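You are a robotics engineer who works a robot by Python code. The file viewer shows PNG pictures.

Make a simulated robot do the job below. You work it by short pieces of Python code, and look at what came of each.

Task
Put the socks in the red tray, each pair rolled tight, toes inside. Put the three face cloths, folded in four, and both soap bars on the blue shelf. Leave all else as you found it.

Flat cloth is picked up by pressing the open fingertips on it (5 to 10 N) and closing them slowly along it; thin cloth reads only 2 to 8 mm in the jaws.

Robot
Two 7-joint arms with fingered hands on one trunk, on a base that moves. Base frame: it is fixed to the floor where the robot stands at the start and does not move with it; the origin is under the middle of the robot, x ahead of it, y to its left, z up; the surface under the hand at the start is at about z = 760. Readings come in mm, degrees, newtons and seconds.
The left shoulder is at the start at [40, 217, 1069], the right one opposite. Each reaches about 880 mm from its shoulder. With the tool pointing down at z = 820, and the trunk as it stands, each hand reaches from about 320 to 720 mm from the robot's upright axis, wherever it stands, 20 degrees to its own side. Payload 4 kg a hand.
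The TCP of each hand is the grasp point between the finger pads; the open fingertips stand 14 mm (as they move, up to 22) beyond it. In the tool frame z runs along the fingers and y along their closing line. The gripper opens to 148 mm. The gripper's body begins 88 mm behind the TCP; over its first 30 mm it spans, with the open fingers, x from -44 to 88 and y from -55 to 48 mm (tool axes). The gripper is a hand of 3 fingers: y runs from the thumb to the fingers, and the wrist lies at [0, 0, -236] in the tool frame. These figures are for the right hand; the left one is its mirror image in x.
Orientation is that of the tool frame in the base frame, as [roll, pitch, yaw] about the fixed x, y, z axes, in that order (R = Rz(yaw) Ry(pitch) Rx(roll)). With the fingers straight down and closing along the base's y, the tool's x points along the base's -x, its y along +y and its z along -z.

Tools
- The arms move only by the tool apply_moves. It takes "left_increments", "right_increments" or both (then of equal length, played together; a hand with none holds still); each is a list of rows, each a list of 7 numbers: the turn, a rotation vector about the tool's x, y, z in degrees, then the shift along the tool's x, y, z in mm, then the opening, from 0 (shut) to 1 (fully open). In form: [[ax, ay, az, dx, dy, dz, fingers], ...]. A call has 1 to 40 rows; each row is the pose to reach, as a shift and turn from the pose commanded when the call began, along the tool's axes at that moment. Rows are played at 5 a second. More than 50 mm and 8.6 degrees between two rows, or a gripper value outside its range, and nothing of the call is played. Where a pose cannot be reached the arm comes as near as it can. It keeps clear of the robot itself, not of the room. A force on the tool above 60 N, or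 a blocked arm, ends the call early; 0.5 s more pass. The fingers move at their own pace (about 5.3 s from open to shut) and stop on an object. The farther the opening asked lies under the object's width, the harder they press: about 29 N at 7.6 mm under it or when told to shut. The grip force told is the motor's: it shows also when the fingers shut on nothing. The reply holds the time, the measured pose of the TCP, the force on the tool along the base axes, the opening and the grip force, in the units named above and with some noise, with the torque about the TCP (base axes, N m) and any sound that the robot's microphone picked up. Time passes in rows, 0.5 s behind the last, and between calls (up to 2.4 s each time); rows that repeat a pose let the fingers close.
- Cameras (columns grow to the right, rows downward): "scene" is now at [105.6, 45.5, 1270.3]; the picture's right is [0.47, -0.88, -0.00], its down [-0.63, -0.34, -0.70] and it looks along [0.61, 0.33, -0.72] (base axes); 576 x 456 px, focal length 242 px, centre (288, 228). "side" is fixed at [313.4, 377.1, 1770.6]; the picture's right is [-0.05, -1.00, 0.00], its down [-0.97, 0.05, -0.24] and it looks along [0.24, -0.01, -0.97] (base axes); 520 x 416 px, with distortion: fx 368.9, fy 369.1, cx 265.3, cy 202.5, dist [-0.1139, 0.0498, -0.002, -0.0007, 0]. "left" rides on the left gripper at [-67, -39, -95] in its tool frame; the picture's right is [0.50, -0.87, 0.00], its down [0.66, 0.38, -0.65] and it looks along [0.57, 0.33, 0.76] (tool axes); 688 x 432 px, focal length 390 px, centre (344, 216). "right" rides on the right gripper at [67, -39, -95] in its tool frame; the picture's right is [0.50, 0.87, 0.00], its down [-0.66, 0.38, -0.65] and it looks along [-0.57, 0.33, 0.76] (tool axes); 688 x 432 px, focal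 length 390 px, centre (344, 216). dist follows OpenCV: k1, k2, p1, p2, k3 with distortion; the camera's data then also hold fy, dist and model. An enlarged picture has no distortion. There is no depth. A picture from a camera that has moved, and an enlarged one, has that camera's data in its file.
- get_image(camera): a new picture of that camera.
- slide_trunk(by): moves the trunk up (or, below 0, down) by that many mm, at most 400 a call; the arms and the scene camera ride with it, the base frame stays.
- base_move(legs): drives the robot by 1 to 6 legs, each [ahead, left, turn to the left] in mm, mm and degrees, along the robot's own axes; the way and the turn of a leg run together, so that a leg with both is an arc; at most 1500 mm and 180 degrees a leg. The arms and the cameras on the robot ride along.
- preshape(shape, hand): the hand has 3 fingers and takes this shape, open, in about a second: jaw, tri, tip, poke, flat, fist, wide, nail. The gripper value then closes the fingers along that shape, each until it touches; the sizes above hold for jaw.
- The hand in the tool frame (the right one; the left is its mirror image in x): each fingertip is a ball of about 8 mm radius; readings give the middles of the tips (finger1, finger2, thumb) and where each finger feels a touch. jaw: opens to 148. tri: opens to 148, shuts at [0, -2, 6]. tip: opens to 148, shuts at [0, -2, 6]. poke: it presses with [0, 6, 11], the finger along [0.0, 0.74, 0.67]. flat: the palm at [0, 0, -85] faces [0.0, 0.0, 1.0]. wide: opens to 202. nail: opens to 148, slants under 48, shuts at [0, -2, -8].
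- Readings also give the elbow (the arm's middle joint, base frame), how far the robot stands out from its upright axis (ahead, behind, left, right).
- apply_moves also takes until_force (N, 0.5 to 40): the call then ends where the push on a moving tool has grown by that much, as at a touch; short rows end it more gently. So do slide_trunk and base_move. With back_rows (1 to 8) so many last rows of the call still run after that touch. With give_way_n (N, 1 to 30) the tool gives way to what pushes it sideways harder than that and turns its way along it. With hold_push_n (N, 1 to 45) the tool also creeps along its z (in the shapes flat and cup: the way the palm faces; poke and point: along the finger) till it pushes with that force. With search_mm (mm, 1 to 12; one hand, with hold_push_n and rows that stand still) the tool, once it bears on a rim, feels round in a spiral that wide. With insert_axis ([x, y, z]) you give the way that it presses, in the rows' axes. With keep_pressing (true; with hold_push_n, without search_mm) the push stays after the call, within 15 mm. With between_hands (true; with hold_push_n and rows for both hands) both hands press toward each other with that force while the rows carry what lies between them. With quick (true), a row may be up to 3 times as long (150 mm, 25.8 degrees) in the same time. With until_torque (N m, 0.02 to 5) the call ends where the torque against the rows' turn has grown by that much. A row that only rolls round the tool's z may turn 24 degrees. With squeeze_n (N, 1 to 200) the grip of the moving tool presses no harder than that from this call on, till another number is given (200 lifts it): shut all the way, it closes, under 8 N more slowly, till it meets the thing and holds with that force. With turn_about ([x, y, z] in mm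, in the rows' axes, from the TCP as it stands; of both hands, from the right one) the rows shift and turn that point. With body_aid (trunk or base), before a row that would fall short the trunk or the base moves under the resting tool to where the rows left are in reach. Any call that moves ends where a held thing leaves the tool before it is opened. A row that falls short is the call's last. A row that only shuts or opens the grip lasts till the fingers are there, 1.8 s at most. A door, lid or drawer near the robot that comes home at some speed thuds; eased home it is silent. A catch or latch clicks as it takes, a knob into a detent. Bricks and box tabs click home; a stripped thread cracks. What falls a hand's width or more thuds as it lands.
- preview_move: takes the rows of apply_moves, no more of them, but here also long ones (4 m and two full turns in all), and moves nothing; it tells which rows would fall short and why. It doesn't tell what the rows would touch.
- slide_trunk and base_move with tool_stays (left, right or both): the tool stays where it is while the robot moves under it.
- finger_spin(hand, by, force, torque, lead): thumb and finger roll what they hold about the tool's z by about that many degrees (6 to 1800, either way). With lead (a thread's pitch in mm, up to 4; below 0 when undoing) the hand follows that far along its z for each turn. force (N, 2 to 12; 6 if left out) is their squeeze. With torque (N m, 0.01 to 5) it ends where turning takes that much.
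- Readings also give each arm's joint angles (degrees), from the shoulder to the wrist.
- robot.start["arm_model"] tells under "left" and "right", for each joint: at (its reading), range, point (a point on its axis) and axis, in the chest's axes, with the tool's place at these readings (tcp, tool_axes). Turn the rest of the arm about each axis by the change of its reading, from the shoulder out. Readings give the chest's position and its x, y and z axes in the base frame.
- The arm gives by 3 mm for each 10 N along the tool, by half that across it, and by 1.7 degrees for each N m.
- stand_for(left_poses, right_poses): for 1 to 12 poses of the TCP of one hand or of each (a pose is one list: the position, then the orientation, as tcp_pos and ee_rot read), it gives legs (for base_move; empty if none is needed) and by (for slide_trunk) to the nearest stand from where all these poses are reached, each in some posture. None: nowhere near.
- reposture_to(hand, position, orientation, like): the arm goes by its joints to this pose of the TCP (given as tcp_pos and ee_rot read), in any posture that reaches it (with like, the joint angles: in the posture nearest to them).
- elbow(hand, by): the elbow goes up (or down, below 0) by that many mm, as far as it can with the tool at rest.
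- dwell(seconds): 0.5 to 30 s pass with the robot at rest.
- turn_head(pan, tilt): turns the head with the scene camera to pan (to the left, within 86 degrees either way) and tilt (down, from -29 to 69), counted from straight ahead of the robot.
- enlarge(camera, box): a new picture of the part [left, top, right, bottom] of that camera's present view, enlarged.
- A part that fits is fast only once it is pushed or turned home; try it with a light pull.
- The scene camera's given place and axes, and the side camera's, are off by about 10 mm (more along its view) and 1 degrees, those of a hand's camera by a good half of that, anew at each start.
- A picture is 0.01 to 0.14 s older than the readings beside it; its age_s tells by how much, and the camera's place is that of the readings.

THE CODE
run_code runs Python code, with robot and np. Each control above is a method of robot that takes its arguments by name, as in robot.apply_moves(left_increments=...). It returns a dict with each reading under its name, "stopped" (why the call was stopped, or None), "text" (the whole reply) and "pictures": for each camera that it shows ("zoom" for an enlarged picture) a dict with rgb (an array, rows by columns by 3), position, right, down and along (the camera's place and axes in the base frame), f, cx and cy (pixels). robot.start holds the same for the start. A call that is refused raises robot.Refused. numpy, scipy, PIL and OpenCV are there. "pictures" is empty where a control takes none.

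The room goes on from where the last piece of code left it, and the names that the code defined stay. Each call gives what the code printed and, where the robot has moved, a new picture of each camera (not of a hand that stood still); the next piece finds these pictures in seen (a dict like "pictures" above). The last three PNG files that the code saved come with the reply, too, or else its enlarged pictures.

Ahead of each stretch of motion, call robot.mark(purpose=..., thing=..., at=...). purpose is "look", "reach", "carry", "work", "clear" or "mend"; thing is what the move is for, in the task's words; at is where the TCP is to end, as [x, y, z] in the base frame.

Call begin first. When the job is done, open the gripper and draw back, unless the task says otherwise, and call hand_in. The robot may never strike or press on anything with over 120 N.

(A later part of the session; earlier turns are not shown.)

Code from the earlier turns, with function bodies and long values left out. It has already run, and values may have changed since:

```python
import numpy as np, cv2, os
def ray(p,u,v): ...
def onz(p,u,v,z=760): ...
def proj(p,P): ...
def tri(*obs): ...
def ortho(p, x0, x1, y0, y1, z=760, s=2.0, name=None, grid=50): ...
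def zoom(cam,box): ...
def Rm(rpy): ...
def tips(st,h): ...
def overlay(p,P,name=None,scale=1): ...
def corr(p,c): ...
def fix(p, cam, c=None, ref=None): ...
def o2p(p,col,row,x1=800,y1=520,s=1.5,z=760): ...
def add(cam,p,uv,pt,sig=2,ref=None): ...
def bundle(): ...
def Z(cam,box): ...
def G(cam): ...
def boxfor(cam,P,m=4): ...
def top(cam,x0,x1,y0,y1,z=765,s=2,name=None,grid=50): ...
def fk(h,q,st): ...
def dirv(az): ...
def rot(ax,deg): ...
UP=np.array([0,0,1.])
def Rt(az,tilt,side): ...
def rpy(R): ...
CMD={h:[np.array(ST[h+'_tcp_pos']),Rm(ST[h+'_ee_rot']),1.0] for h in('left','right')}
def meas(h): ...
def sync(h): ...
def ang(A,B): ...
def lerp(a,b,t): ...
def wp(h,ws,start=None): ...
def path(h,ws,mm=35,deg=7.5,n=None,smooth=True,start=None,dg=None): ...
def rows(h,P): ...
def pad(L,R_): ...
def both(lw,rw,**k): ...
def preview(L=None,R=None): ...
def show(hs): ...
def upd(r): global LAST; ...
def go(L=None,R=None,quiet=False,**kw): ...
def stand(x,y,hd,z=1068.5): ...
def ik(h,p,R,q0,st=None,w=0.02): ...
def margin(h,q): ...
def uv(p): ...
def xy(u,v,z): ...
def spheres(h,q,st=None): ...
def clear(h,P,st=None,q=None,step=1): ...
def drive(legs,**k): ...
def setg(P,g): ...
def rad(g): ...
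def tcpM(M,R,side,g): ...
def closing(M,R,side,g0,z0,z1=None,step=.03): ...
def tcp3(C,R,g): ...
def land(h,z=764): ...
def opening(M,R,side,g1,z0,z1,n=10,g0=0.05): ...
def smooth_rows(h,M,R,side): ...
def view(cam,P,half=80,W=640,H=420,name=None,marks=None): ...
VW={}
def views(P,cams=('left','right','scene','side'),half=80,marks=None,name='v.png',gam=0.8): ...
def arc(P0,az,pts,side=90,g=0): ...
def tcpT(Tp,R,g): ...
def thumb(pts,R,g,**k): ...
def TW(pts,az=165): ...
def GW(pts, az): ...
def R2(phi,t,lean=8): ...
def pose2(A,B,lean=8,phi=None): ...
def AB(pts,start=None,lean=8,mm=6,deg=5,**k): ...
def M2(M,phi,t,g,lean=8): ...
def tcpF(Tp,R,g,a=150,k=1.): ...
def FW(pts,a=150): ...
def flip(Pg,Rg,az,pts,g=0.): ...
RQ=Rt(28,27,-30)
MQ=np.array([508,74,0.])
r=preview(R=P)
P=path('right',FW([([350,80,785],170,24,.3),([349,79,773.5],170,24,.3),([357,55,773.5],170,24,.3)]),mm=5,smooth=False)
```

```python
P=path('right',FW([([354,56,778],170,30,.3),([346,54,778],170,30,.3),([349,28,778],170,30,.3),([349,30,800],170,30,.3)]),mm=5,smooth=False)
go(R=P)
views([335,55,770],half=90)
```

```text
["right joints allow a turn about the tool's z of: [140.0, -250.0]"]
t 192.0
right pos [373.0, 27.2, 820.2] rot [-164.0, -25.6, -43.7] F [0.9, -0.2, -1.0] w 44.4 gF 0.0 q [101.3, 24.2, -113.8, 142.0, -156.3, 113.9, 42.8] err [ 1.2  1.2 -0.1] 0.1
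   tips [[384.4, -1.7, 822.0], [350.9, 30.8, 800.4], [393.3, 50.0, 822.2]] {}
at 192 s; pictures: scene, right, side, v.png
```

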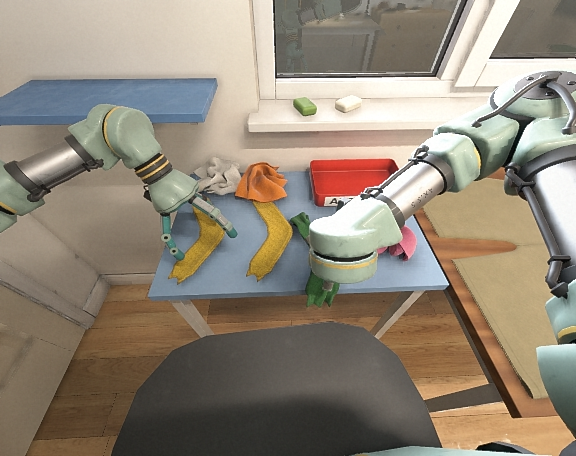

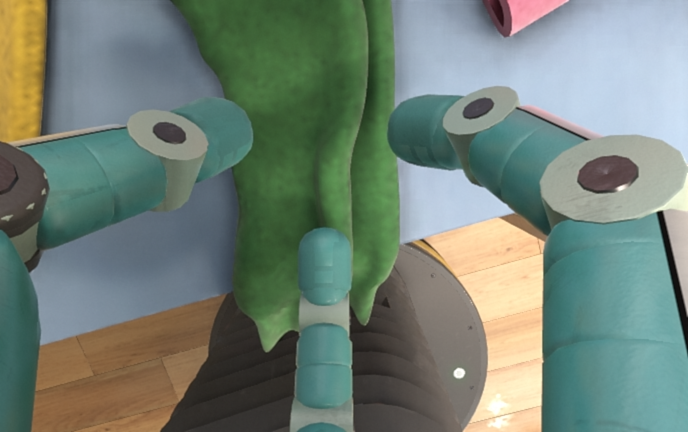

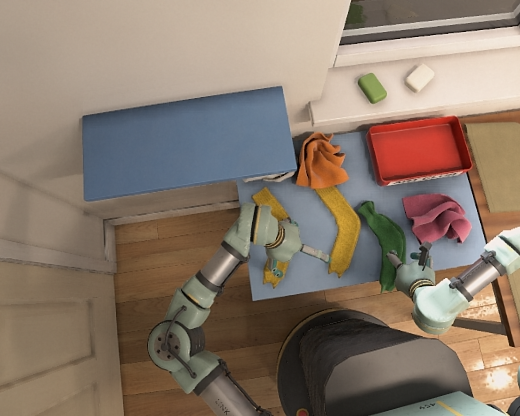

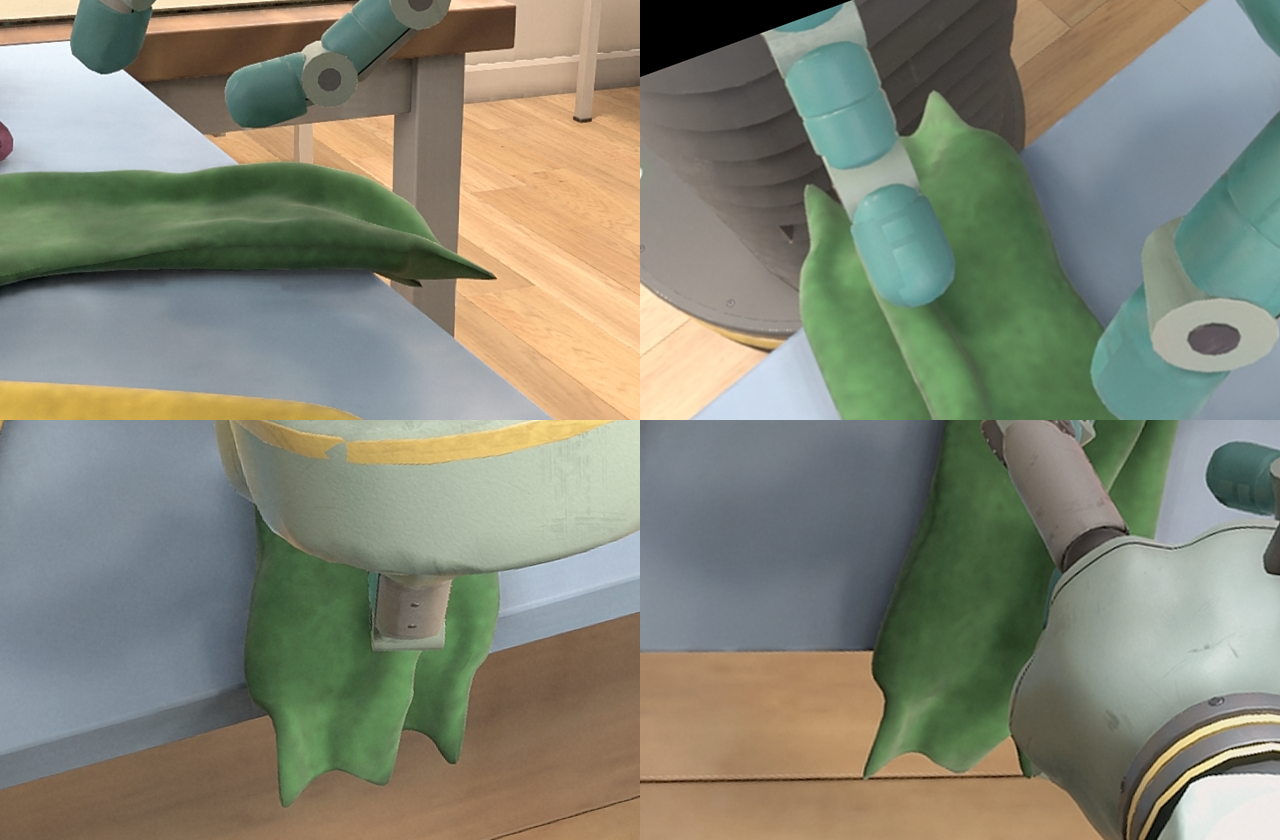

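```python
print('top left tip',tri((VW['left'],496,278),(VW['scene'],285,806-420),(VW['side'],865-640,777-420)))
print('top right tip',tri((VW['scene'],387,783-420),(VW['side'],962-640,771-420)))
print('low right tip',tri((VW['scene'],455,763-420),(VW['right'],808-640,186)))
print('low left tip',onz(VW['left'],420,284,755))
im2,p=top('side',270,600,-40,150,765,s=3,grid=20,name='a.png')
poses=[([305,48,745],50,175),([345,45,800],-10,175),([395,42,798],-50,175),([365,45,770],45,178),([450,45,800],-45,190)]
for b in [(-46,92,10),(-90,79,10),(-100,40,10),(-90,20,10),(-70,10,10)]:
    s_=stand(*b);print(b)
    for T_,t,az in poses:
        R_=Rt(az,t,150);q,e_=ik('right',tcpF(T_,R_,.2),R_,[103,21,-115,109,-124,92,10],s_);print('  ',t,q.round(),round(e_,1),fk('right',q,s_)[2][[3,5]].round().tolist())
```

```text
top left tip (array([290.5,  73.7, 752.1]), [1.9, 1.2, 0.8])
top right tip (array([295.1,  43.2, 747.8]), [0.4, 0.4])
low right tip (array([295.3,  24.1, 752.3]), [0.0, 0.0])
low left tip [314.44671211  80.52365482 755.        ]
(-46, 92, 10)
   50 [ 103.  -22. -145.  143. -163.  117.   91.] 15.9 [[332.0, 96.0, 1121.0], [143.0, 88.0, 916.0]]
   -10 [  97.   33. -107.  114. -106.   90.    6.] 0.0 [[380.0, -230.0, 1100.0], [409.0, 39.0, 1034.0]]
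   -50 [  85.   20. -109.   59.  -91.  128.  -56.] 0.0 [[396.0, -150.0, 1027.0], [594.0, 24.0, 936.0]]
   45 [ 114.   -7. -146.  143. -163.   96.   83.] 10.1 [[357.0, 6.0, 1197.0], [216.0, 65.0, 964.0]]
   -45 [  87.    2. -127.   28. -102.  149.  -99.] 0.2 [[391.0, -39.0, 1031.0], [634.0, 77.0, 955.0]]
(-90, 79, 10)
   50 [ 108.  -16. -146.  140. -163.  107.   88.] 11.0 [[301.0, 51.0, 1151.0], [139.0, 78.0, 925.0]]
   -10 [  96.   30. -106.  103. -104.   92.   -3.] 0.0 [[342.0, -224.0, 1099.0], [409.0, 39.0, 1034.0]]
   -50 [  84.    8. -118.   31.  -98.  146.  -82.] 0.2 [[351.0, -87.0, 1018.0], [594.0, 24.0, 936.0]]
   45 [ 114.   -1. -146.  136. -163.   90.   76.] 5.6 [[323.0, -42.0, 1198.0], [214.0, 58.0, 961.0]]
   -45 [  84.   -3. -128.   11. -110.  155. -112.] 25.2 [[337.0, -17.0, 1016.0], [600.0, 65.0, 975.0]]
(-100, 40, 10)
   50 [ 108.  -18. -145.  135. -163.  105.   86.] 0.1 [[285.0, 24.0, 1151.0], [135.0, 63.0, 918.0]]
   -10 [  95.   24. -105.   97. -104.   93.   -3.] 0.0 [[341.0, -225.0, 1094.0], [409.0, 39.0, 1034.0]]
   -50 [  81.   -3. -124.   12. -107.  162. -102.] 6.4 [[325.0, -61.0, 998.0], [586.0, 21.0, 941.0]]
   45 [ 110.    0. -139.  130. -163.   95.   67.] 0.1 [[322.0, -85.0, 1174.0], [210.0, 51.0, 957.0]]
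   -45 [  85.   -6. -121.   11. -109.  148. -102.] 39.1 [[322.0, -40.0, 1021.0], [582.0, 55.0, 984.0]]
(-90, 20, 10)
   50 [ 105.  -18. -140.  133. -163.  111.   80.] 0.0 [[298.0, 4.0, 1137.0], [135.0, 63.0, 918.0]]
   -10 [  95.   21. -104.   97. -104.   93.   -0.] 0.0 [[353.0, -228.0, 1092.0], [409.0, 39.0, 1034.0]]
   -50 [  81.   -4. -121.   12. -107.  161.  -98.] 4.3 [[331.0, -70.0, 997.0], [589.0, 22.0, 939.0]]
   45 [ 107.   -1. -134.  129. -163.  101.   62.] 0.0 [[335.0, -97.0, 1159.0], [210.0, 50.0, 957.0]]
   -45 [  84.   -8. -120.   11. -109.  148. -100.] 37.7 [[328.0, -49.0, 1020.0], [585.0, 54.0, 983.0]]
(-70, 10, 10)
   50 [ 103.  -20. -137.  133. -163.  116.   78.] 0.0 [[312.0, 6.0, 1126.0], [135.0, 63.0, 918.0]]
   -10 [  95.   21. -103.  100. -105.   92.    4.] 0.0 [[374.0, -232.0, 1091.0], [409.0, 39.0, 1034.0]]
   -50 [  82.    2. -112.   30.  -97.  143.  -73.] 0.2 [[363.0, -115.0, 1011.0], [594.0, 24.0, 936.0]]
   45 [ 106.   -3. -132.  130. -163.  105.   63.] 0.0 [[352.0, -90.0, 1153.0], [210.0, 50.0, 957.0]]
   -45 [  84.   -9. -121.   11. -110.  151. -101.] 28.5 [[344.0, -51.0, 1017.0], [598.0, 58.0, 976.0]]
at 192 s; pictures: a.png
```

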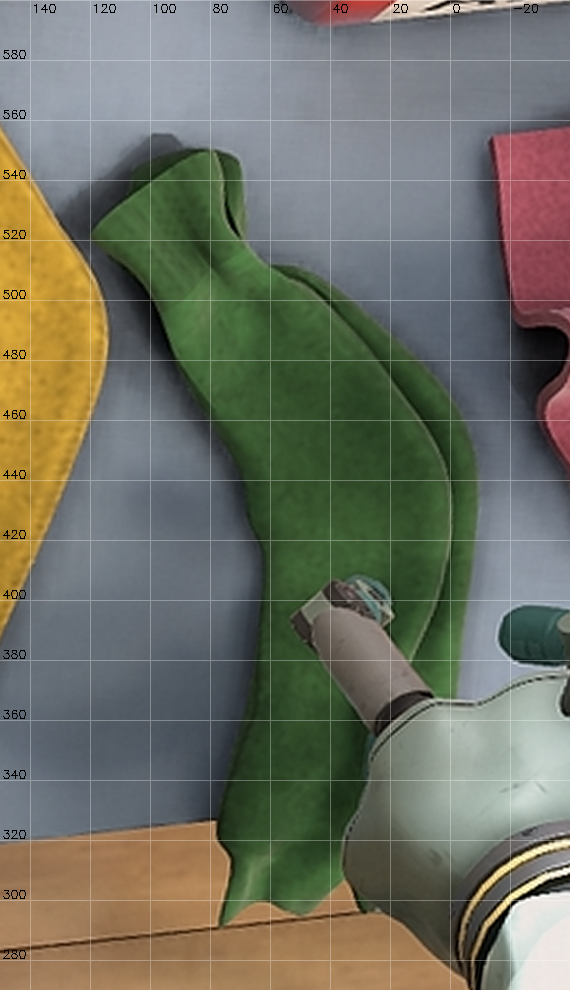

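```python
robot.mark(purpose='reach',thing='green socks',at=[325,47,775])
drive([[-38,-38,0]],tool_stays='both')
P=path('right',FW([([295,46,795],175,38,.3),([268,51,760],175,43,.26),([278,50,732],175,43,.22),([312,47,732],175,43,.18)]),mm=12,deg=5)
P+=path('right',FW([([316,47,752],175,43,.15),([318,47,766],175,42,.13)]),mm=7,start=P[-1],smooth=False)
r=preview(R=P)
if 'every row' in r['text']: go(R=P)
views([325,47,770],half=70)
```

```text
None [-78.8, 50.5, 10.2] [-72.9, 49.8, 1068.5]
every row is in reach
right fingertips at the last pose, as now bent (base frame): [[340.0, 18.0, 788.0], [309.0, 47.0, 758.0], [344.0, 70.0, 788.0]]
["right joints allow a turn about the tool's z of: [100.0, -270.0]"]
t 198.3
right pos [327.3, 46.1, 782.1] rot [-156.1, -35.5, -42.5] F [1.1, -0.4, -1.7] w 17.1 gF 2.3 q [110.1, -8.0, -136.9, 138.7, -159.1, 101.8, 78.0] err [ 0.3 -0.1 -0.1] 0.3
   tips [[333.6, 35.7, 782.4], [321.5, 46.1, 771.4], [336.1, 57.8, 783.4]] {}
at 199 s; pictures: scene, right, side, v.png
```

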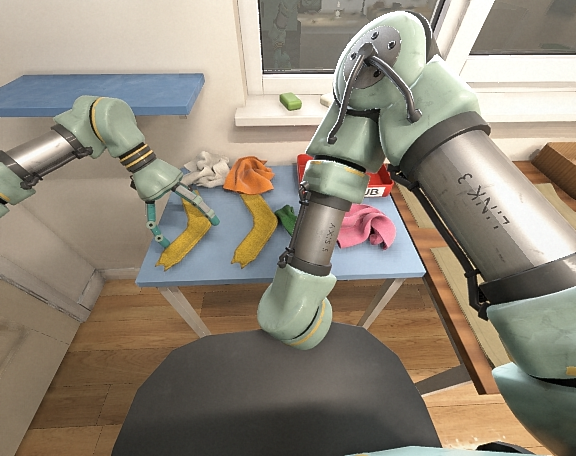

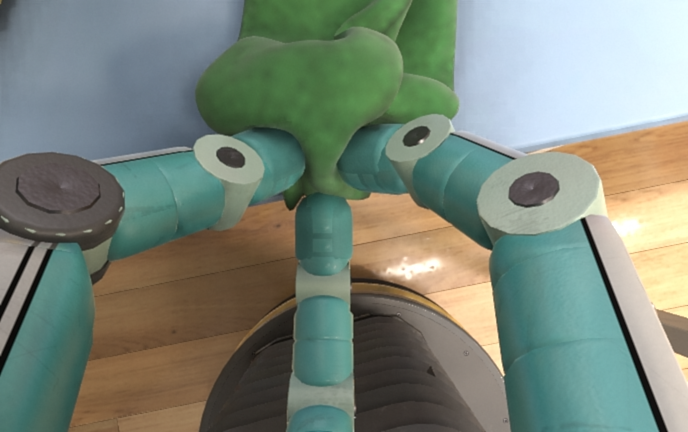

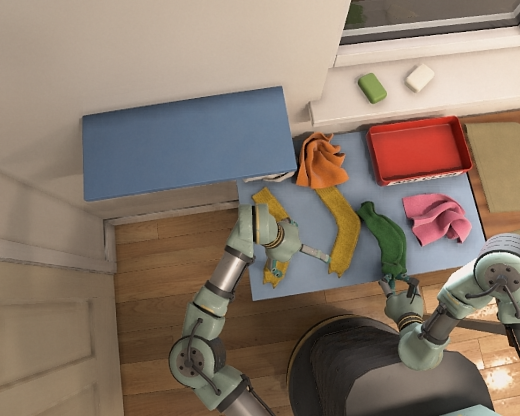

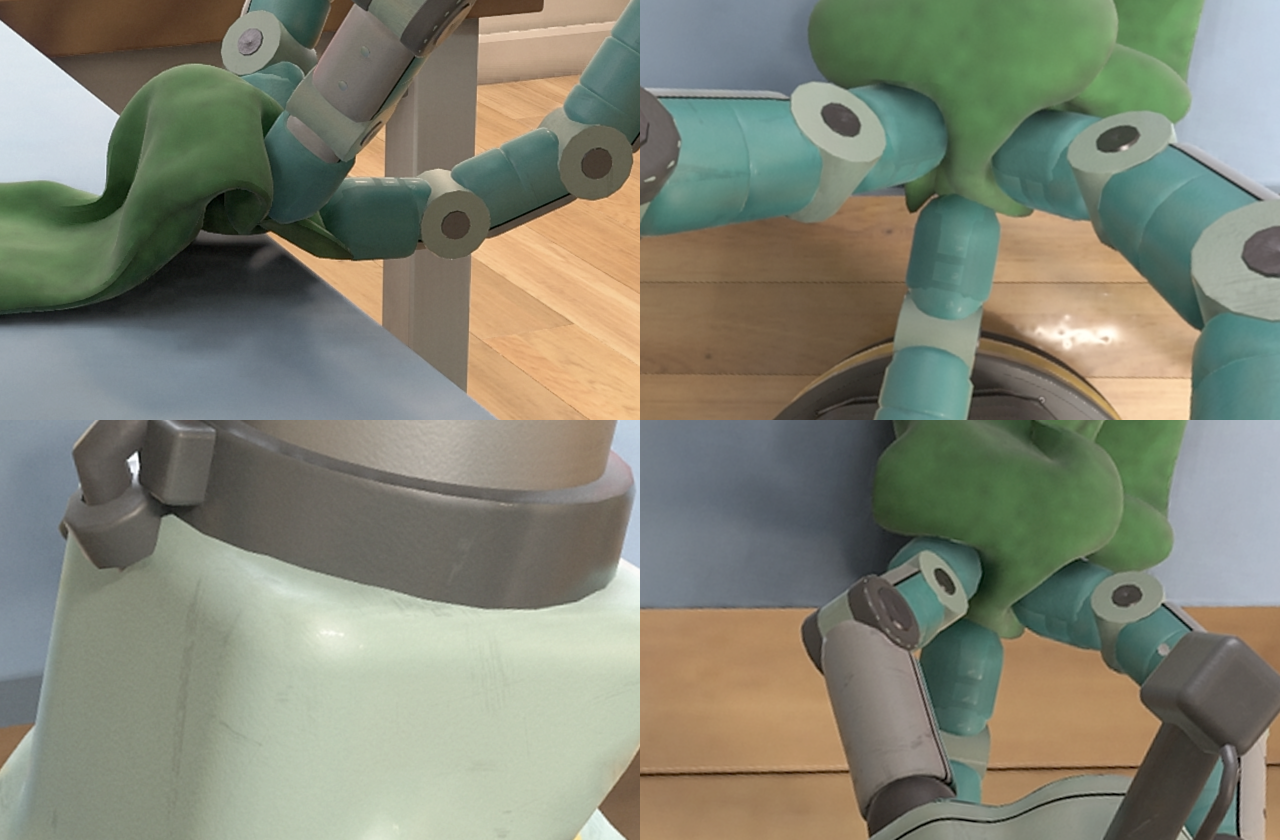

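```python
robot.mark(purpose='mend',thing='green socks',at=[325,47,790])
P=path('right',FW([([286,48,758],175,42,.10)]),mm=8)
P+=path('right',FW([([280,48,742],175,43,.30),([284,48,733],175,43,.42)]),mm=8,dg=.035,start=P[-1],smooth=False)
r=preview(R=P)
if 'every row' in r['text']: go(R=P+[P[-1]])
views([320,47,760],half=70)
```

```text
every row is in reach
right fingertips at the last pose, as now bent (base frame): [[316.0, 33.0, 765.0], [302.0, 46.0, 751.0], [318.0, 57.0, 765.0]]
["right joints allow a turn about the tool's z of: [90.0, -40.0]"]
t 202.1
right pos [308.1, 45.4, 764.1] rot [-155.3, -36.2, -43.0] F [0.4, 0.1, -1.6] w 61.2 gF 0.1 q [106.5, -12.5, -139.0, 139.5, -162.4, 106.6, 82.0] err [-0.3 -0.5  0.1] 0.3
   tips [[322.8, 11.0, 772.4], [283.9, 47.9, 733.2], [330.0, 77.4, 772.5]] {}
at 202 s; pictures: scene, right, side, v.png
```

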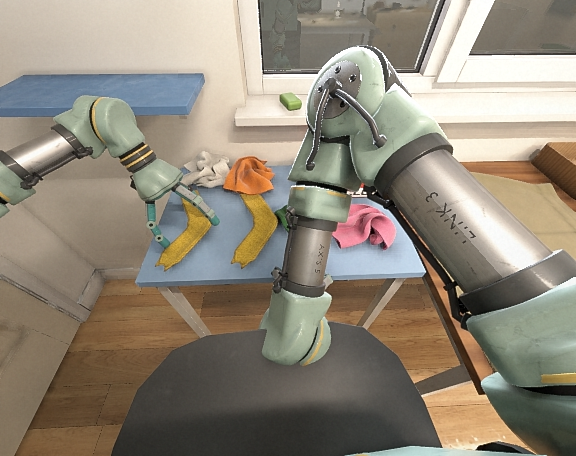

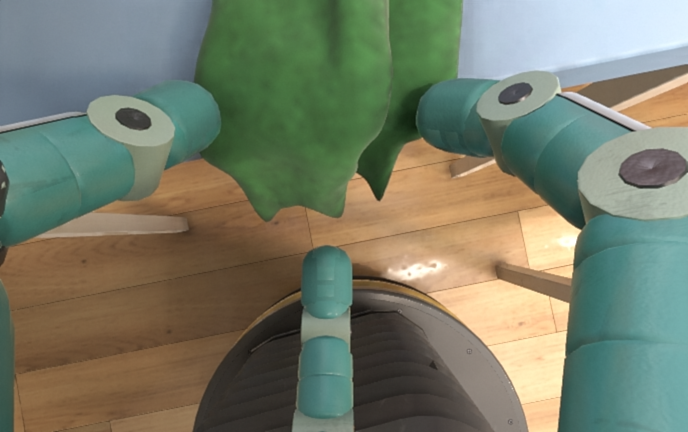

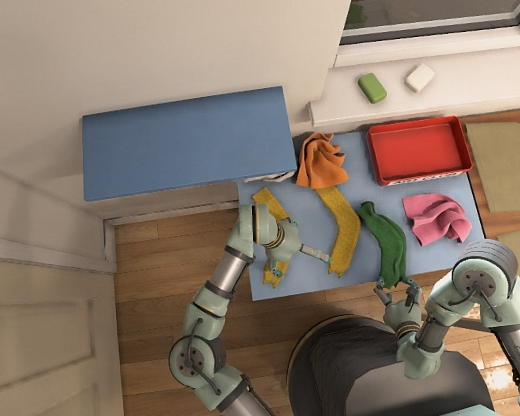

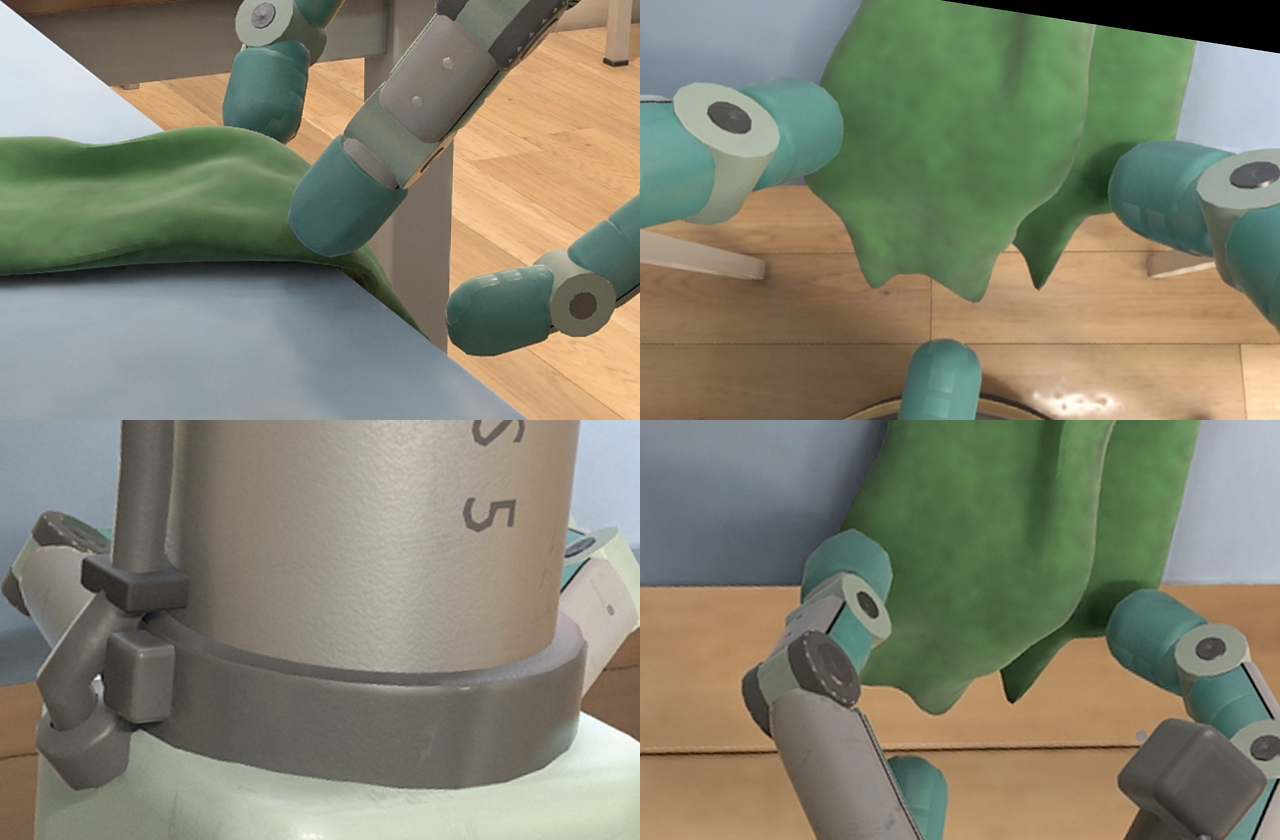

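```python
print('top right tip',tri((VW['right'],977-640,301),(VW['side'],935-640,713-420)))
print('low right tip',tri((VW['right'],1038-640,289),(VW['side'],1010-640,702-420)))
print('edge',onz(VW['side'],150,166,761),onz(VW['side'],540,164,761))
```

```text
top right tip (array([301.4,  41.5, 731.5]), [0.3, 0.3])
low right tip (array([305.7,  26.8, 739.8]), [0.4, 0.4])
edge [325.5799105   86.79238845 761.        ] [335.26908263  -2.62877313 761.        ]
at 202 s; pictures: none, as the robot has not moved
```

```python
P=path('right',FW([([282,46,728],175,43,.58),([284,46,712],175,43,.70)]),mm=8,dg=.035,smooth=False)
P+=path('right',FW([([316,43,711],175,43,.70)]),mm=9,start=P[-1])
P+=path('right',FW([([318,43,740],175,43,.50),([318,43,763],175,43,.30)]),mm=6,dg=.03,start=P[-1],smooth=False)
r=preview(R=P)
if 'every row' in r['text']: go(R=P+[P[-1]])
views([325,45,765],half=70)
```

```text
every row is in reach
right fingertips at the last pose, as now bent (base frame): [[351.0, 6.0, 797.0], [311.0, 43.0, 757.0], [357.0, 73.0, 797.0]]
["right joints allow a turn about the tool's z of: [100.0, -260.0]"]
t 208.1
right pos [335.8, 41.8, 788.3] rot [-155.2, -36.2, -43.0] F [0.9, -0.9, -1.6] w 42.9 gF 0.1 q [111.5, -7.2, -137.8, 139.0, -159.5, 101.0, 78.2] err [-0.1  0.4  0.3] 0.2
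   tips [[346.8, 16.3, 794.0], [319.6, 42.9, 765.1], [353.6, 66.5, 793.7]] {}
at 208 s; pictures: scene, right, side, v.png
```

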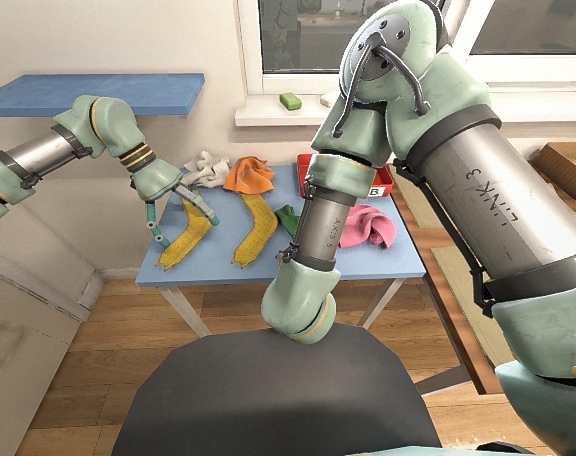

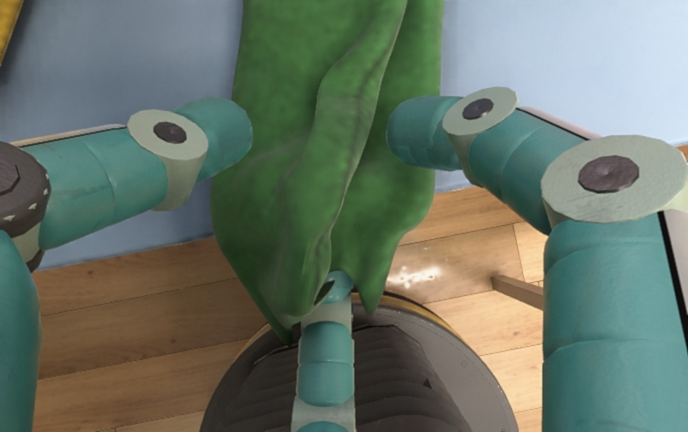

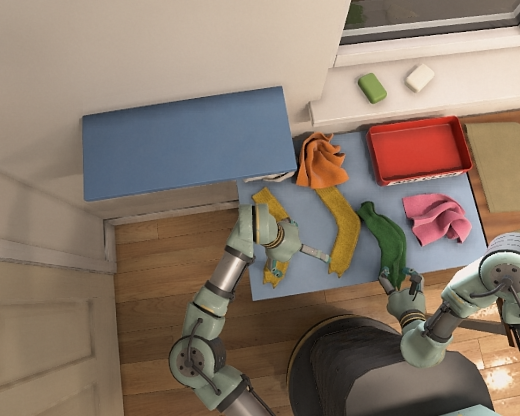

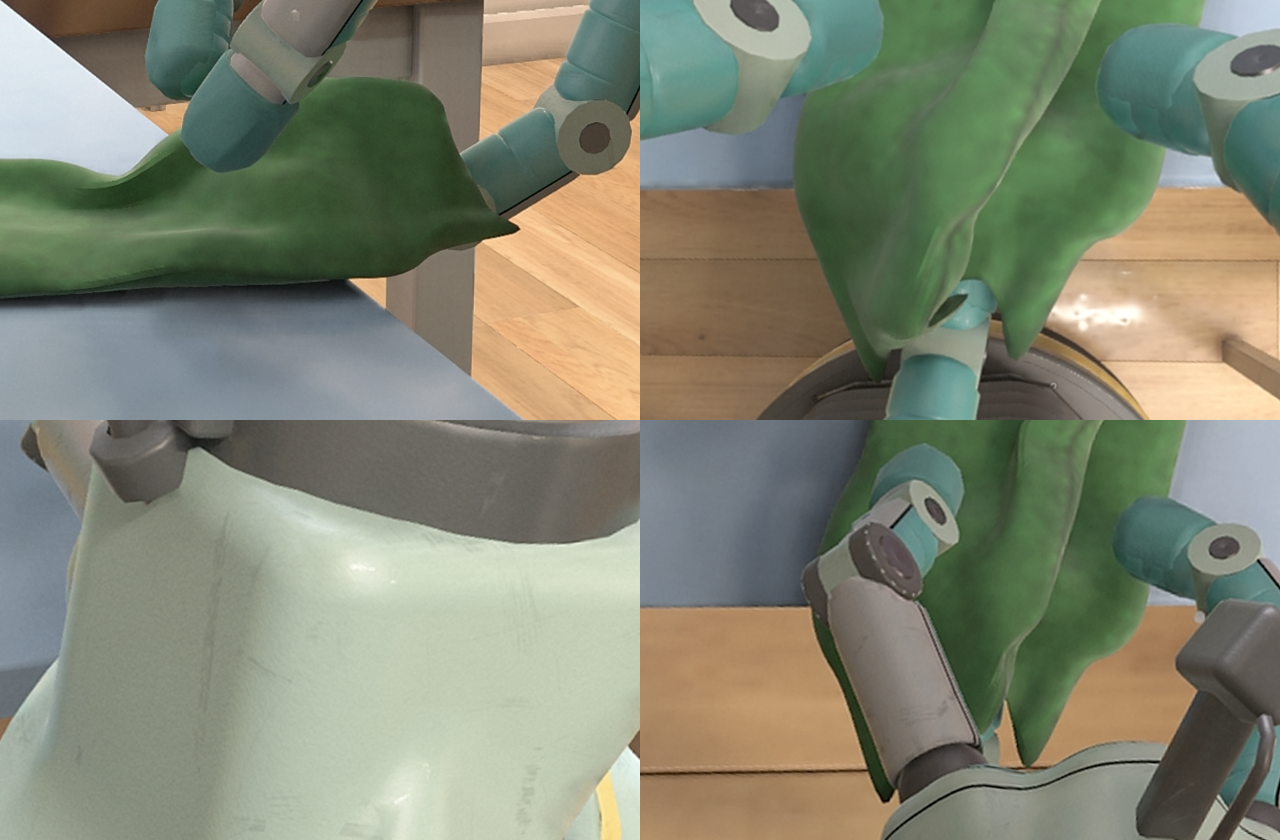

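```python
robot.mark(purpose='work',thing='green socks',at=[388,38,795])
P=path('right',FW([([316,46,767],175,43,.18),([315,47,770],175,40,.08)]),mm=6,dg=.034,smooth=False)
P+=[[P[-1][0],P[-1][1],0.]]*2
go(R=P,squeeze_n=3)
views([325,45,775],('left','right'),half=70,name='a.png')
P=path('right',[(p,Rt(175,t,150),0.) for p,t in (([330,45,800],18),([348,42,812],-8),([370,39,810],-30),([390,37,797],-42))],mm=8,deg=6)
r=preview(R=P)
if 'every row' in r['text']: go(R=P)
views([375,40,780],half=70)
```

```text
['left_mean force: [0.12, -0.15, 0.24]', 'right_mean force: [1.09, -0.02, -1.22]', "right joints allow a turn about the tool's z of: [110.0, -60.0]"]
t 210.8
right pos [321.5, 46.3, 783.6] rot [-157.3, -34.1, -41.8] F [0.9, 0.2, -1.4] w 19.7 gF 2.8 q [110.5, -7.1, -135.7, 139.3, -157.5, 100.4, 77.8] err [-0.3 -0.1  0.1] 0.3
   tips [[328.8, 33.5, 785.3], [313.2, 46.2, 772.5], [331.5, 58.6, 784.7]] {}
every row is in reach
right fingertips at the last pose, as now bent (base frame): [[391.0, 24.0, 789.0], [377.0, 38.0, 803.0], [393.0, 49.0, 788.0]]
["right joints allow a turn about the tool's z of: [220.0, -120.0]"]
t 214.4
right pos [389.7, 37.4, 797.4] rot [156.0, 35.3, -42.7] F [-0.2, 0.0, 2.0] w 10.4 gF 3.2 q [95.1, 15.2, -122.5, 64.2, -71.2, 109.2, -45.0] err [-0.3  0.4  0.4] 0.2
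   tips [[389.3, 28.8, 791.7], [378.4, 36.5, 800.8], [391.6, 47.5, 790.3]] {}
at 215 s; pictures: scene, right, side, a.png, v.png
```

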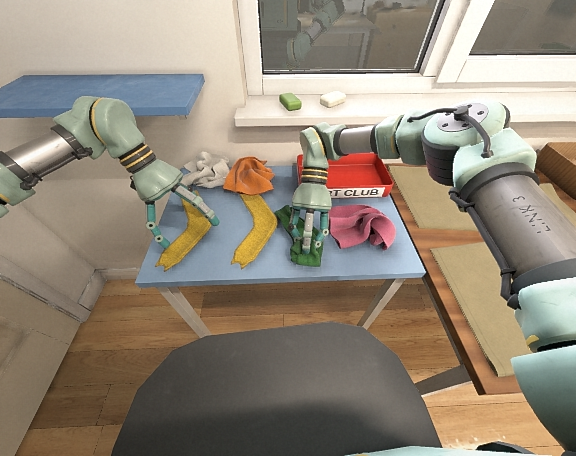

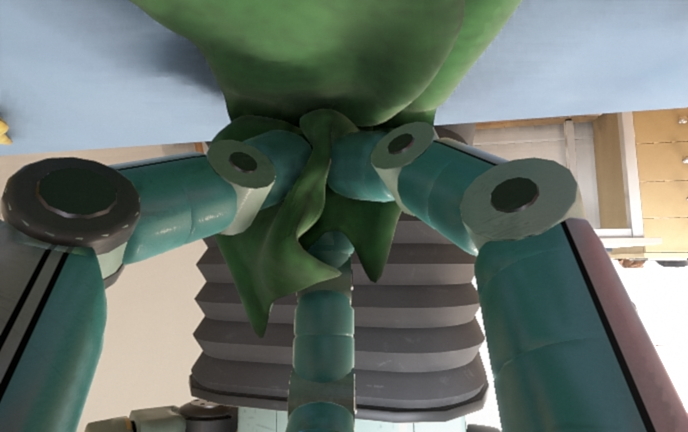

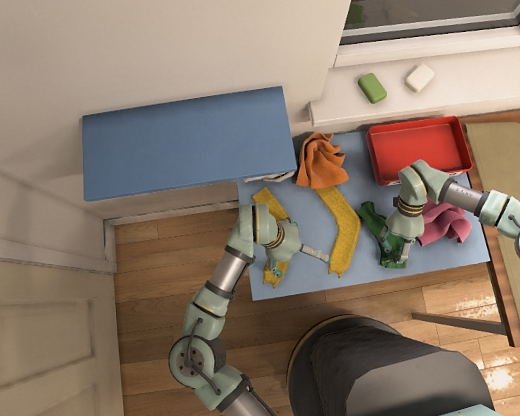

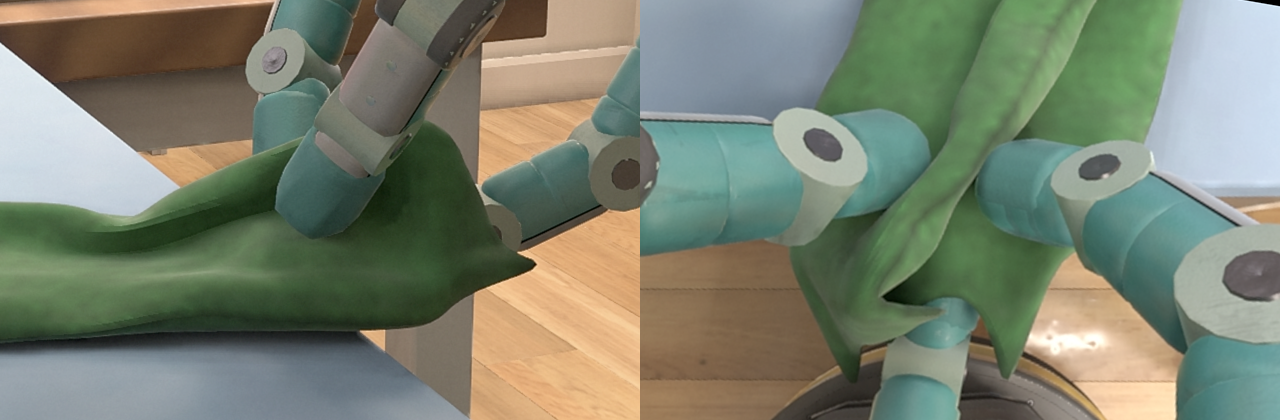

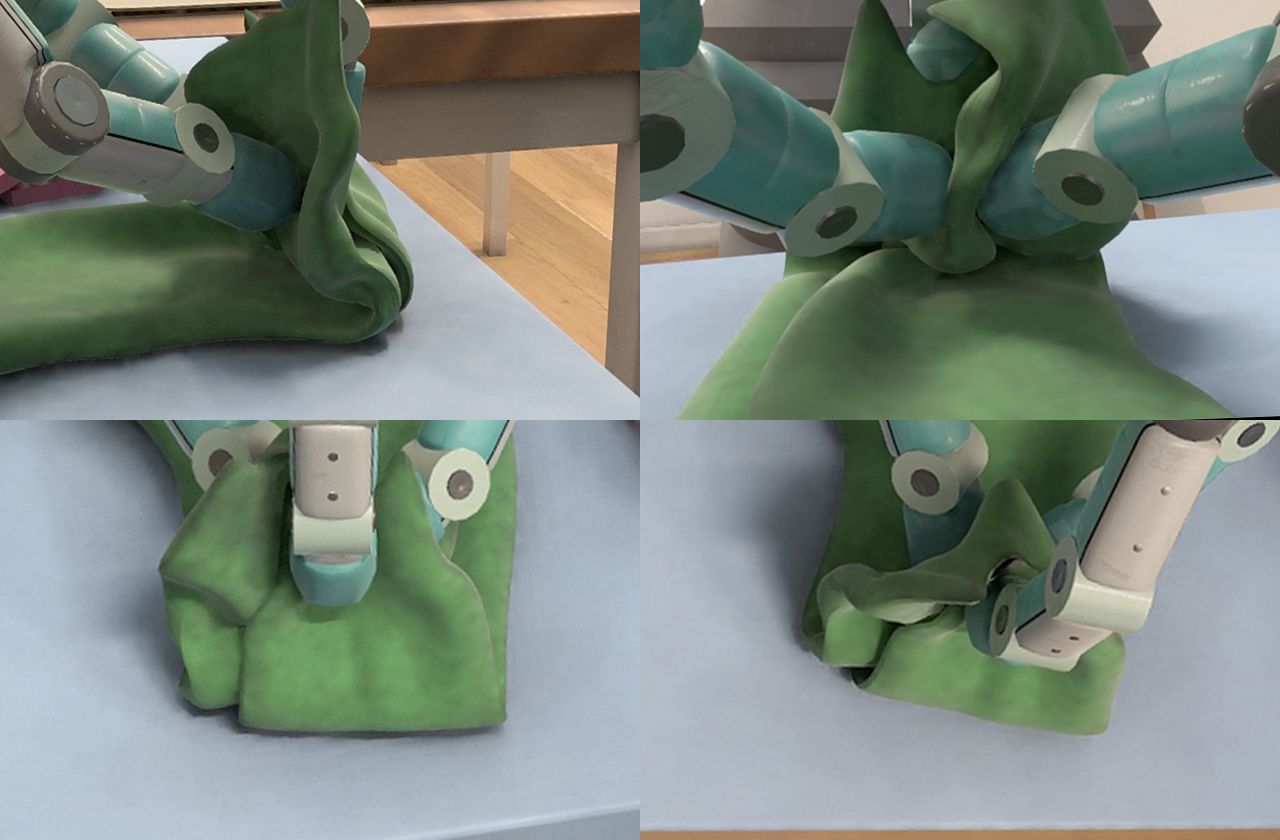

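```python
CMD['right'][2]=.05
P=path('right',FW([([380,38,799],175,-32,.14),([384,39,794],175,-14,.27),([387,40,786],175,5,.34),([388,41,779],175,24,.34)]),mm=5,deg=5,dg=.035,smooth=False)
go(R=P)
views([385,42,780],half=70)
```

```text
["right joints allow a turn about the tool's z of: [160.0, -230.0]"]
t 218.1
right pos [415.7, 38.4, 798.7] rot [-167.3, -20.7, -37.3] F [0.6, 0.8, 0.3] w 49.6 gF 0.2 q [113.6, 14.6, -131.1, 120.5, -131.2, 71.8, 45.9] err [-0.  -0.2  0.7] 0.2
   tips [[431.5, 8.8, 800.7], [388.7, 40.9, 779.8], [435.9, 65.4, 798.9]] {}
at 218 s; pictures: scene, right, side, v.png
```

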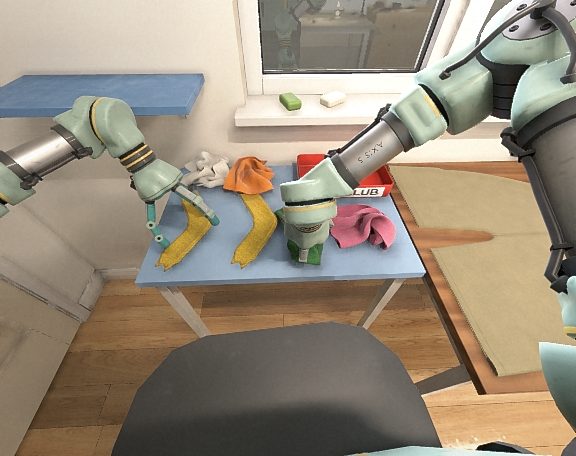

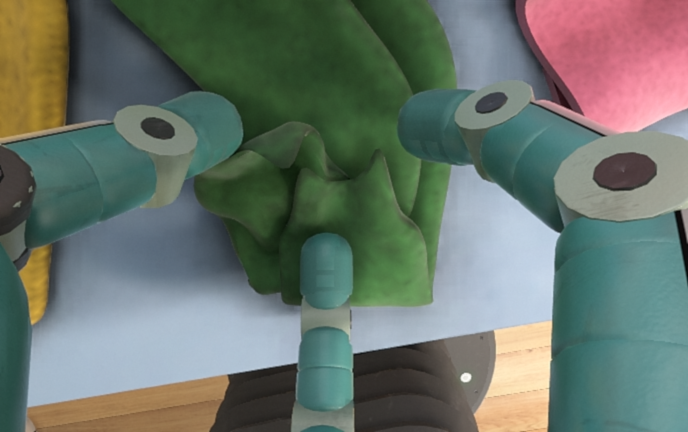

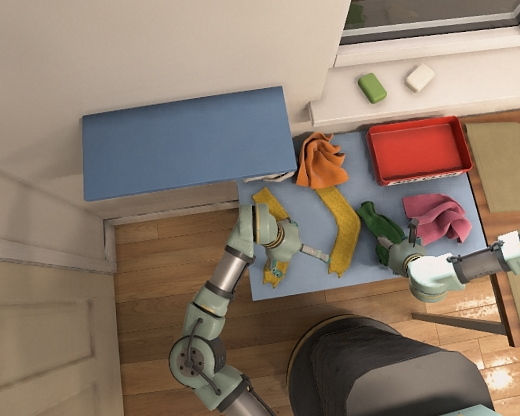

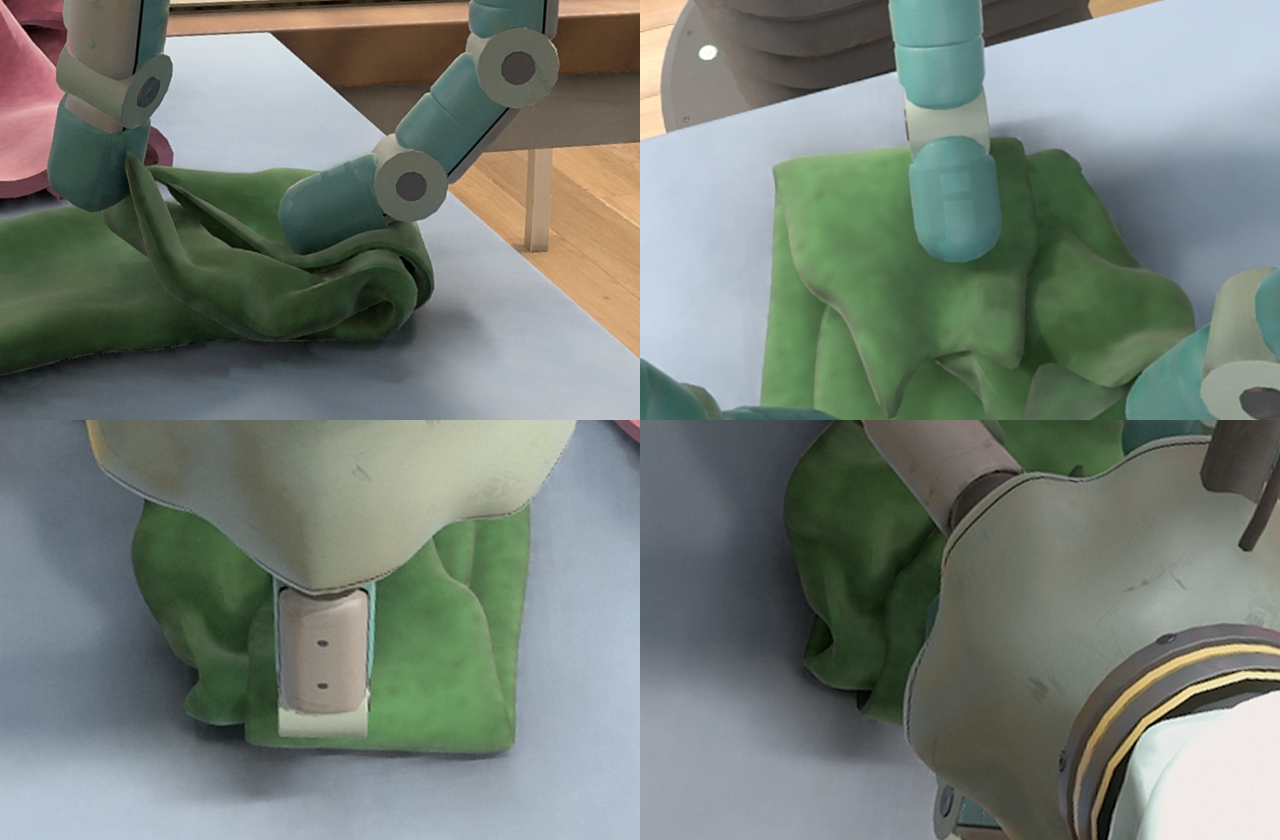

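```python
P=path('right',FW([([383,41,793],175,32,.27),([364,41,797],175,40,.21),([351,41,784],175,42,.21),([352,41,770.5],175,42,.21)]),mm=6,deg=5,dg=.035)
r=preview(R=P)
if 'every row' in r['text']: go(R=P)
views([385,42,780],half=70)
```

```text
every row is in reach
right fingertips at the last pose, as now bent (base frame): [[380.0, 10.0, 798.0], [346.0, 41.0, 765.0], [384.0, 66.0, 797.0]]
["right joints allow a turn about the tool's z of: [110.0, -260.0]"]
t 221.2
right pos [365.3, 39.8, 791.1] rot [-156.0, -35.5, -42.5] F [1.2, -0.2, -1.1] w 30.7 gF 0.2 q [112.2, -2.0, -138.1, 135.5, -158.5, 95.8, 72.9] err [-0.1 -0.   0.4] 0.3
   tips [[375.3, 18.9, 793.7], [351.5, 40.0, 771.6], [379.8, 59.4, 794.6]] {}
at 221 s; pictures: scene, right, side, v.png
```

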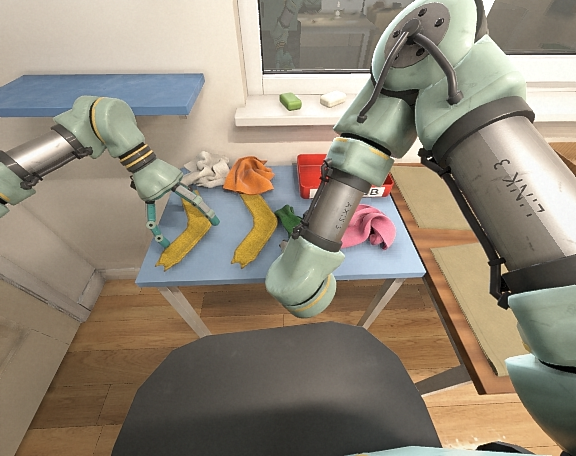

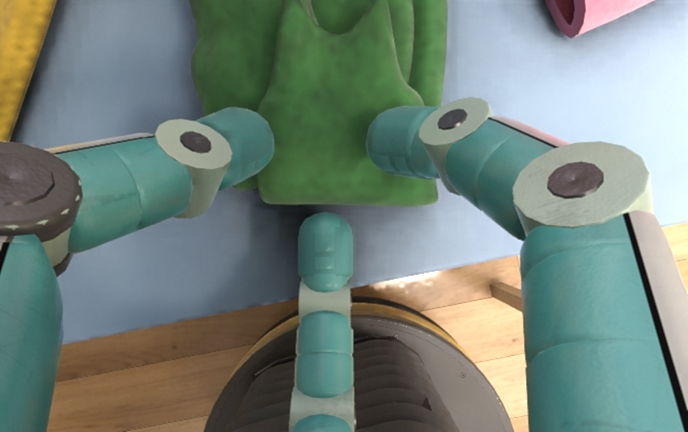

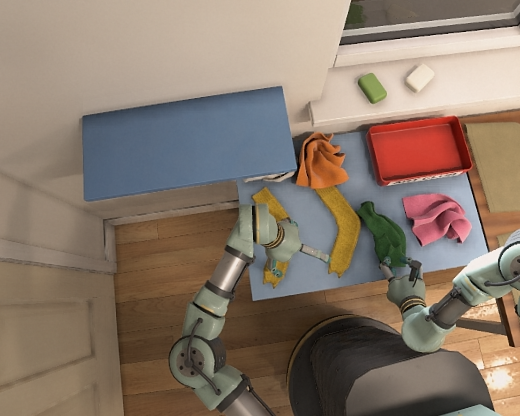

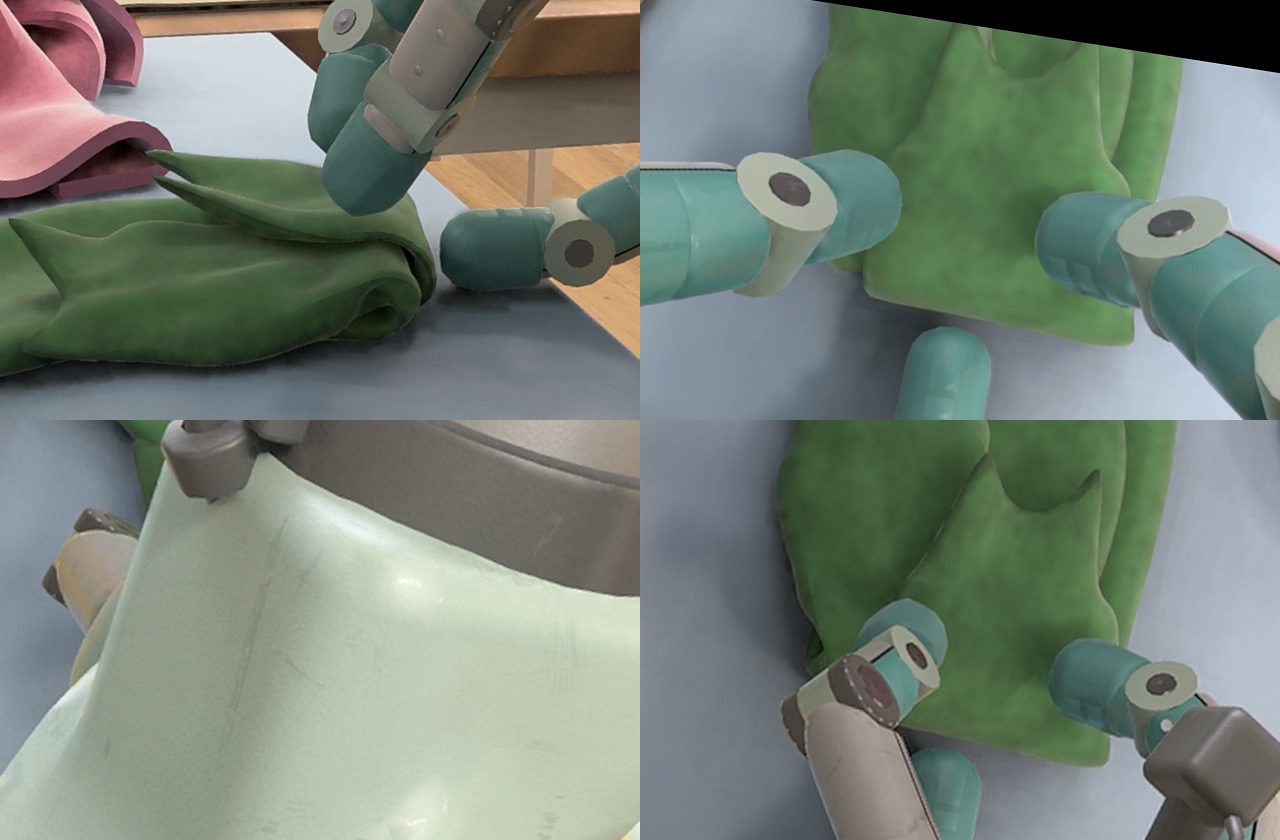

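```python
P=path('right',FW([([364,40,770.5],175,42,.17),([372,40,770.5],175,41,.08)]),mm=4,dg=.034,smooth=False)
P+=[[P[-1][0]+[1,0,0],P[-1][1],0.]]*2
go(R=P,squeeze_n=4)
P=path('right',[(p,Rt(az,t,150),0.) for p,az,t in (([385,39,803],175,15),([398,36,820],173,-15),([412,32,826],170,-42))],mm=7,deg=6)
r=preview(R=P)
if 'every row' in r['text']: go(R=P)
views([420,40,790],half=70)
```

```text
["right joints allow a turn about the tool's z of: [110.0, -250.0]"]
t 223.4
right pos [378.9, 39.3, 784.2] rot [-156.2, -34.8, -42.4] F [1.2, 0.1, -1.1] w 15.9 gF 4.4 q [111.4, 0.1, -138.9, 133.2, -158.9, 93.2, 71.2] err [-0.6 -0.1  0. ] 0.4
   tips [[384.2, 29.3, 785.7], [372.5, 39.6, 772.4], [387.3, 49.9, 785.4]] {}
every row is in reach
right fingertips at the last pose, as now bent (base frame): [[412.0, 21.0, 819.0], [401.0, 34.0, 831.0], [416.0, 42.0, 819.0]]
["right joints allow a turn about the tool's z of: [220.0, -120.0]"]
t 227.3
right pos [412.6, 32.2, 826.1] rot [155.8, 35.4, -47.9] F [-0.2, 0.9, 1.7] w 12.5 gF 3.6 q [97.9, 15.5, -124.4, 59.6, -68.6, 113.0, -46.6] err [0.6 0.2 0.1] 0.1
   tips [[412.7, 23.5, 820.1], [402.4, 34.0, 829.6], [415.8, 41.5, 819.1]] {}
at 227 s; pictures: scene, right, side, v.png
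```

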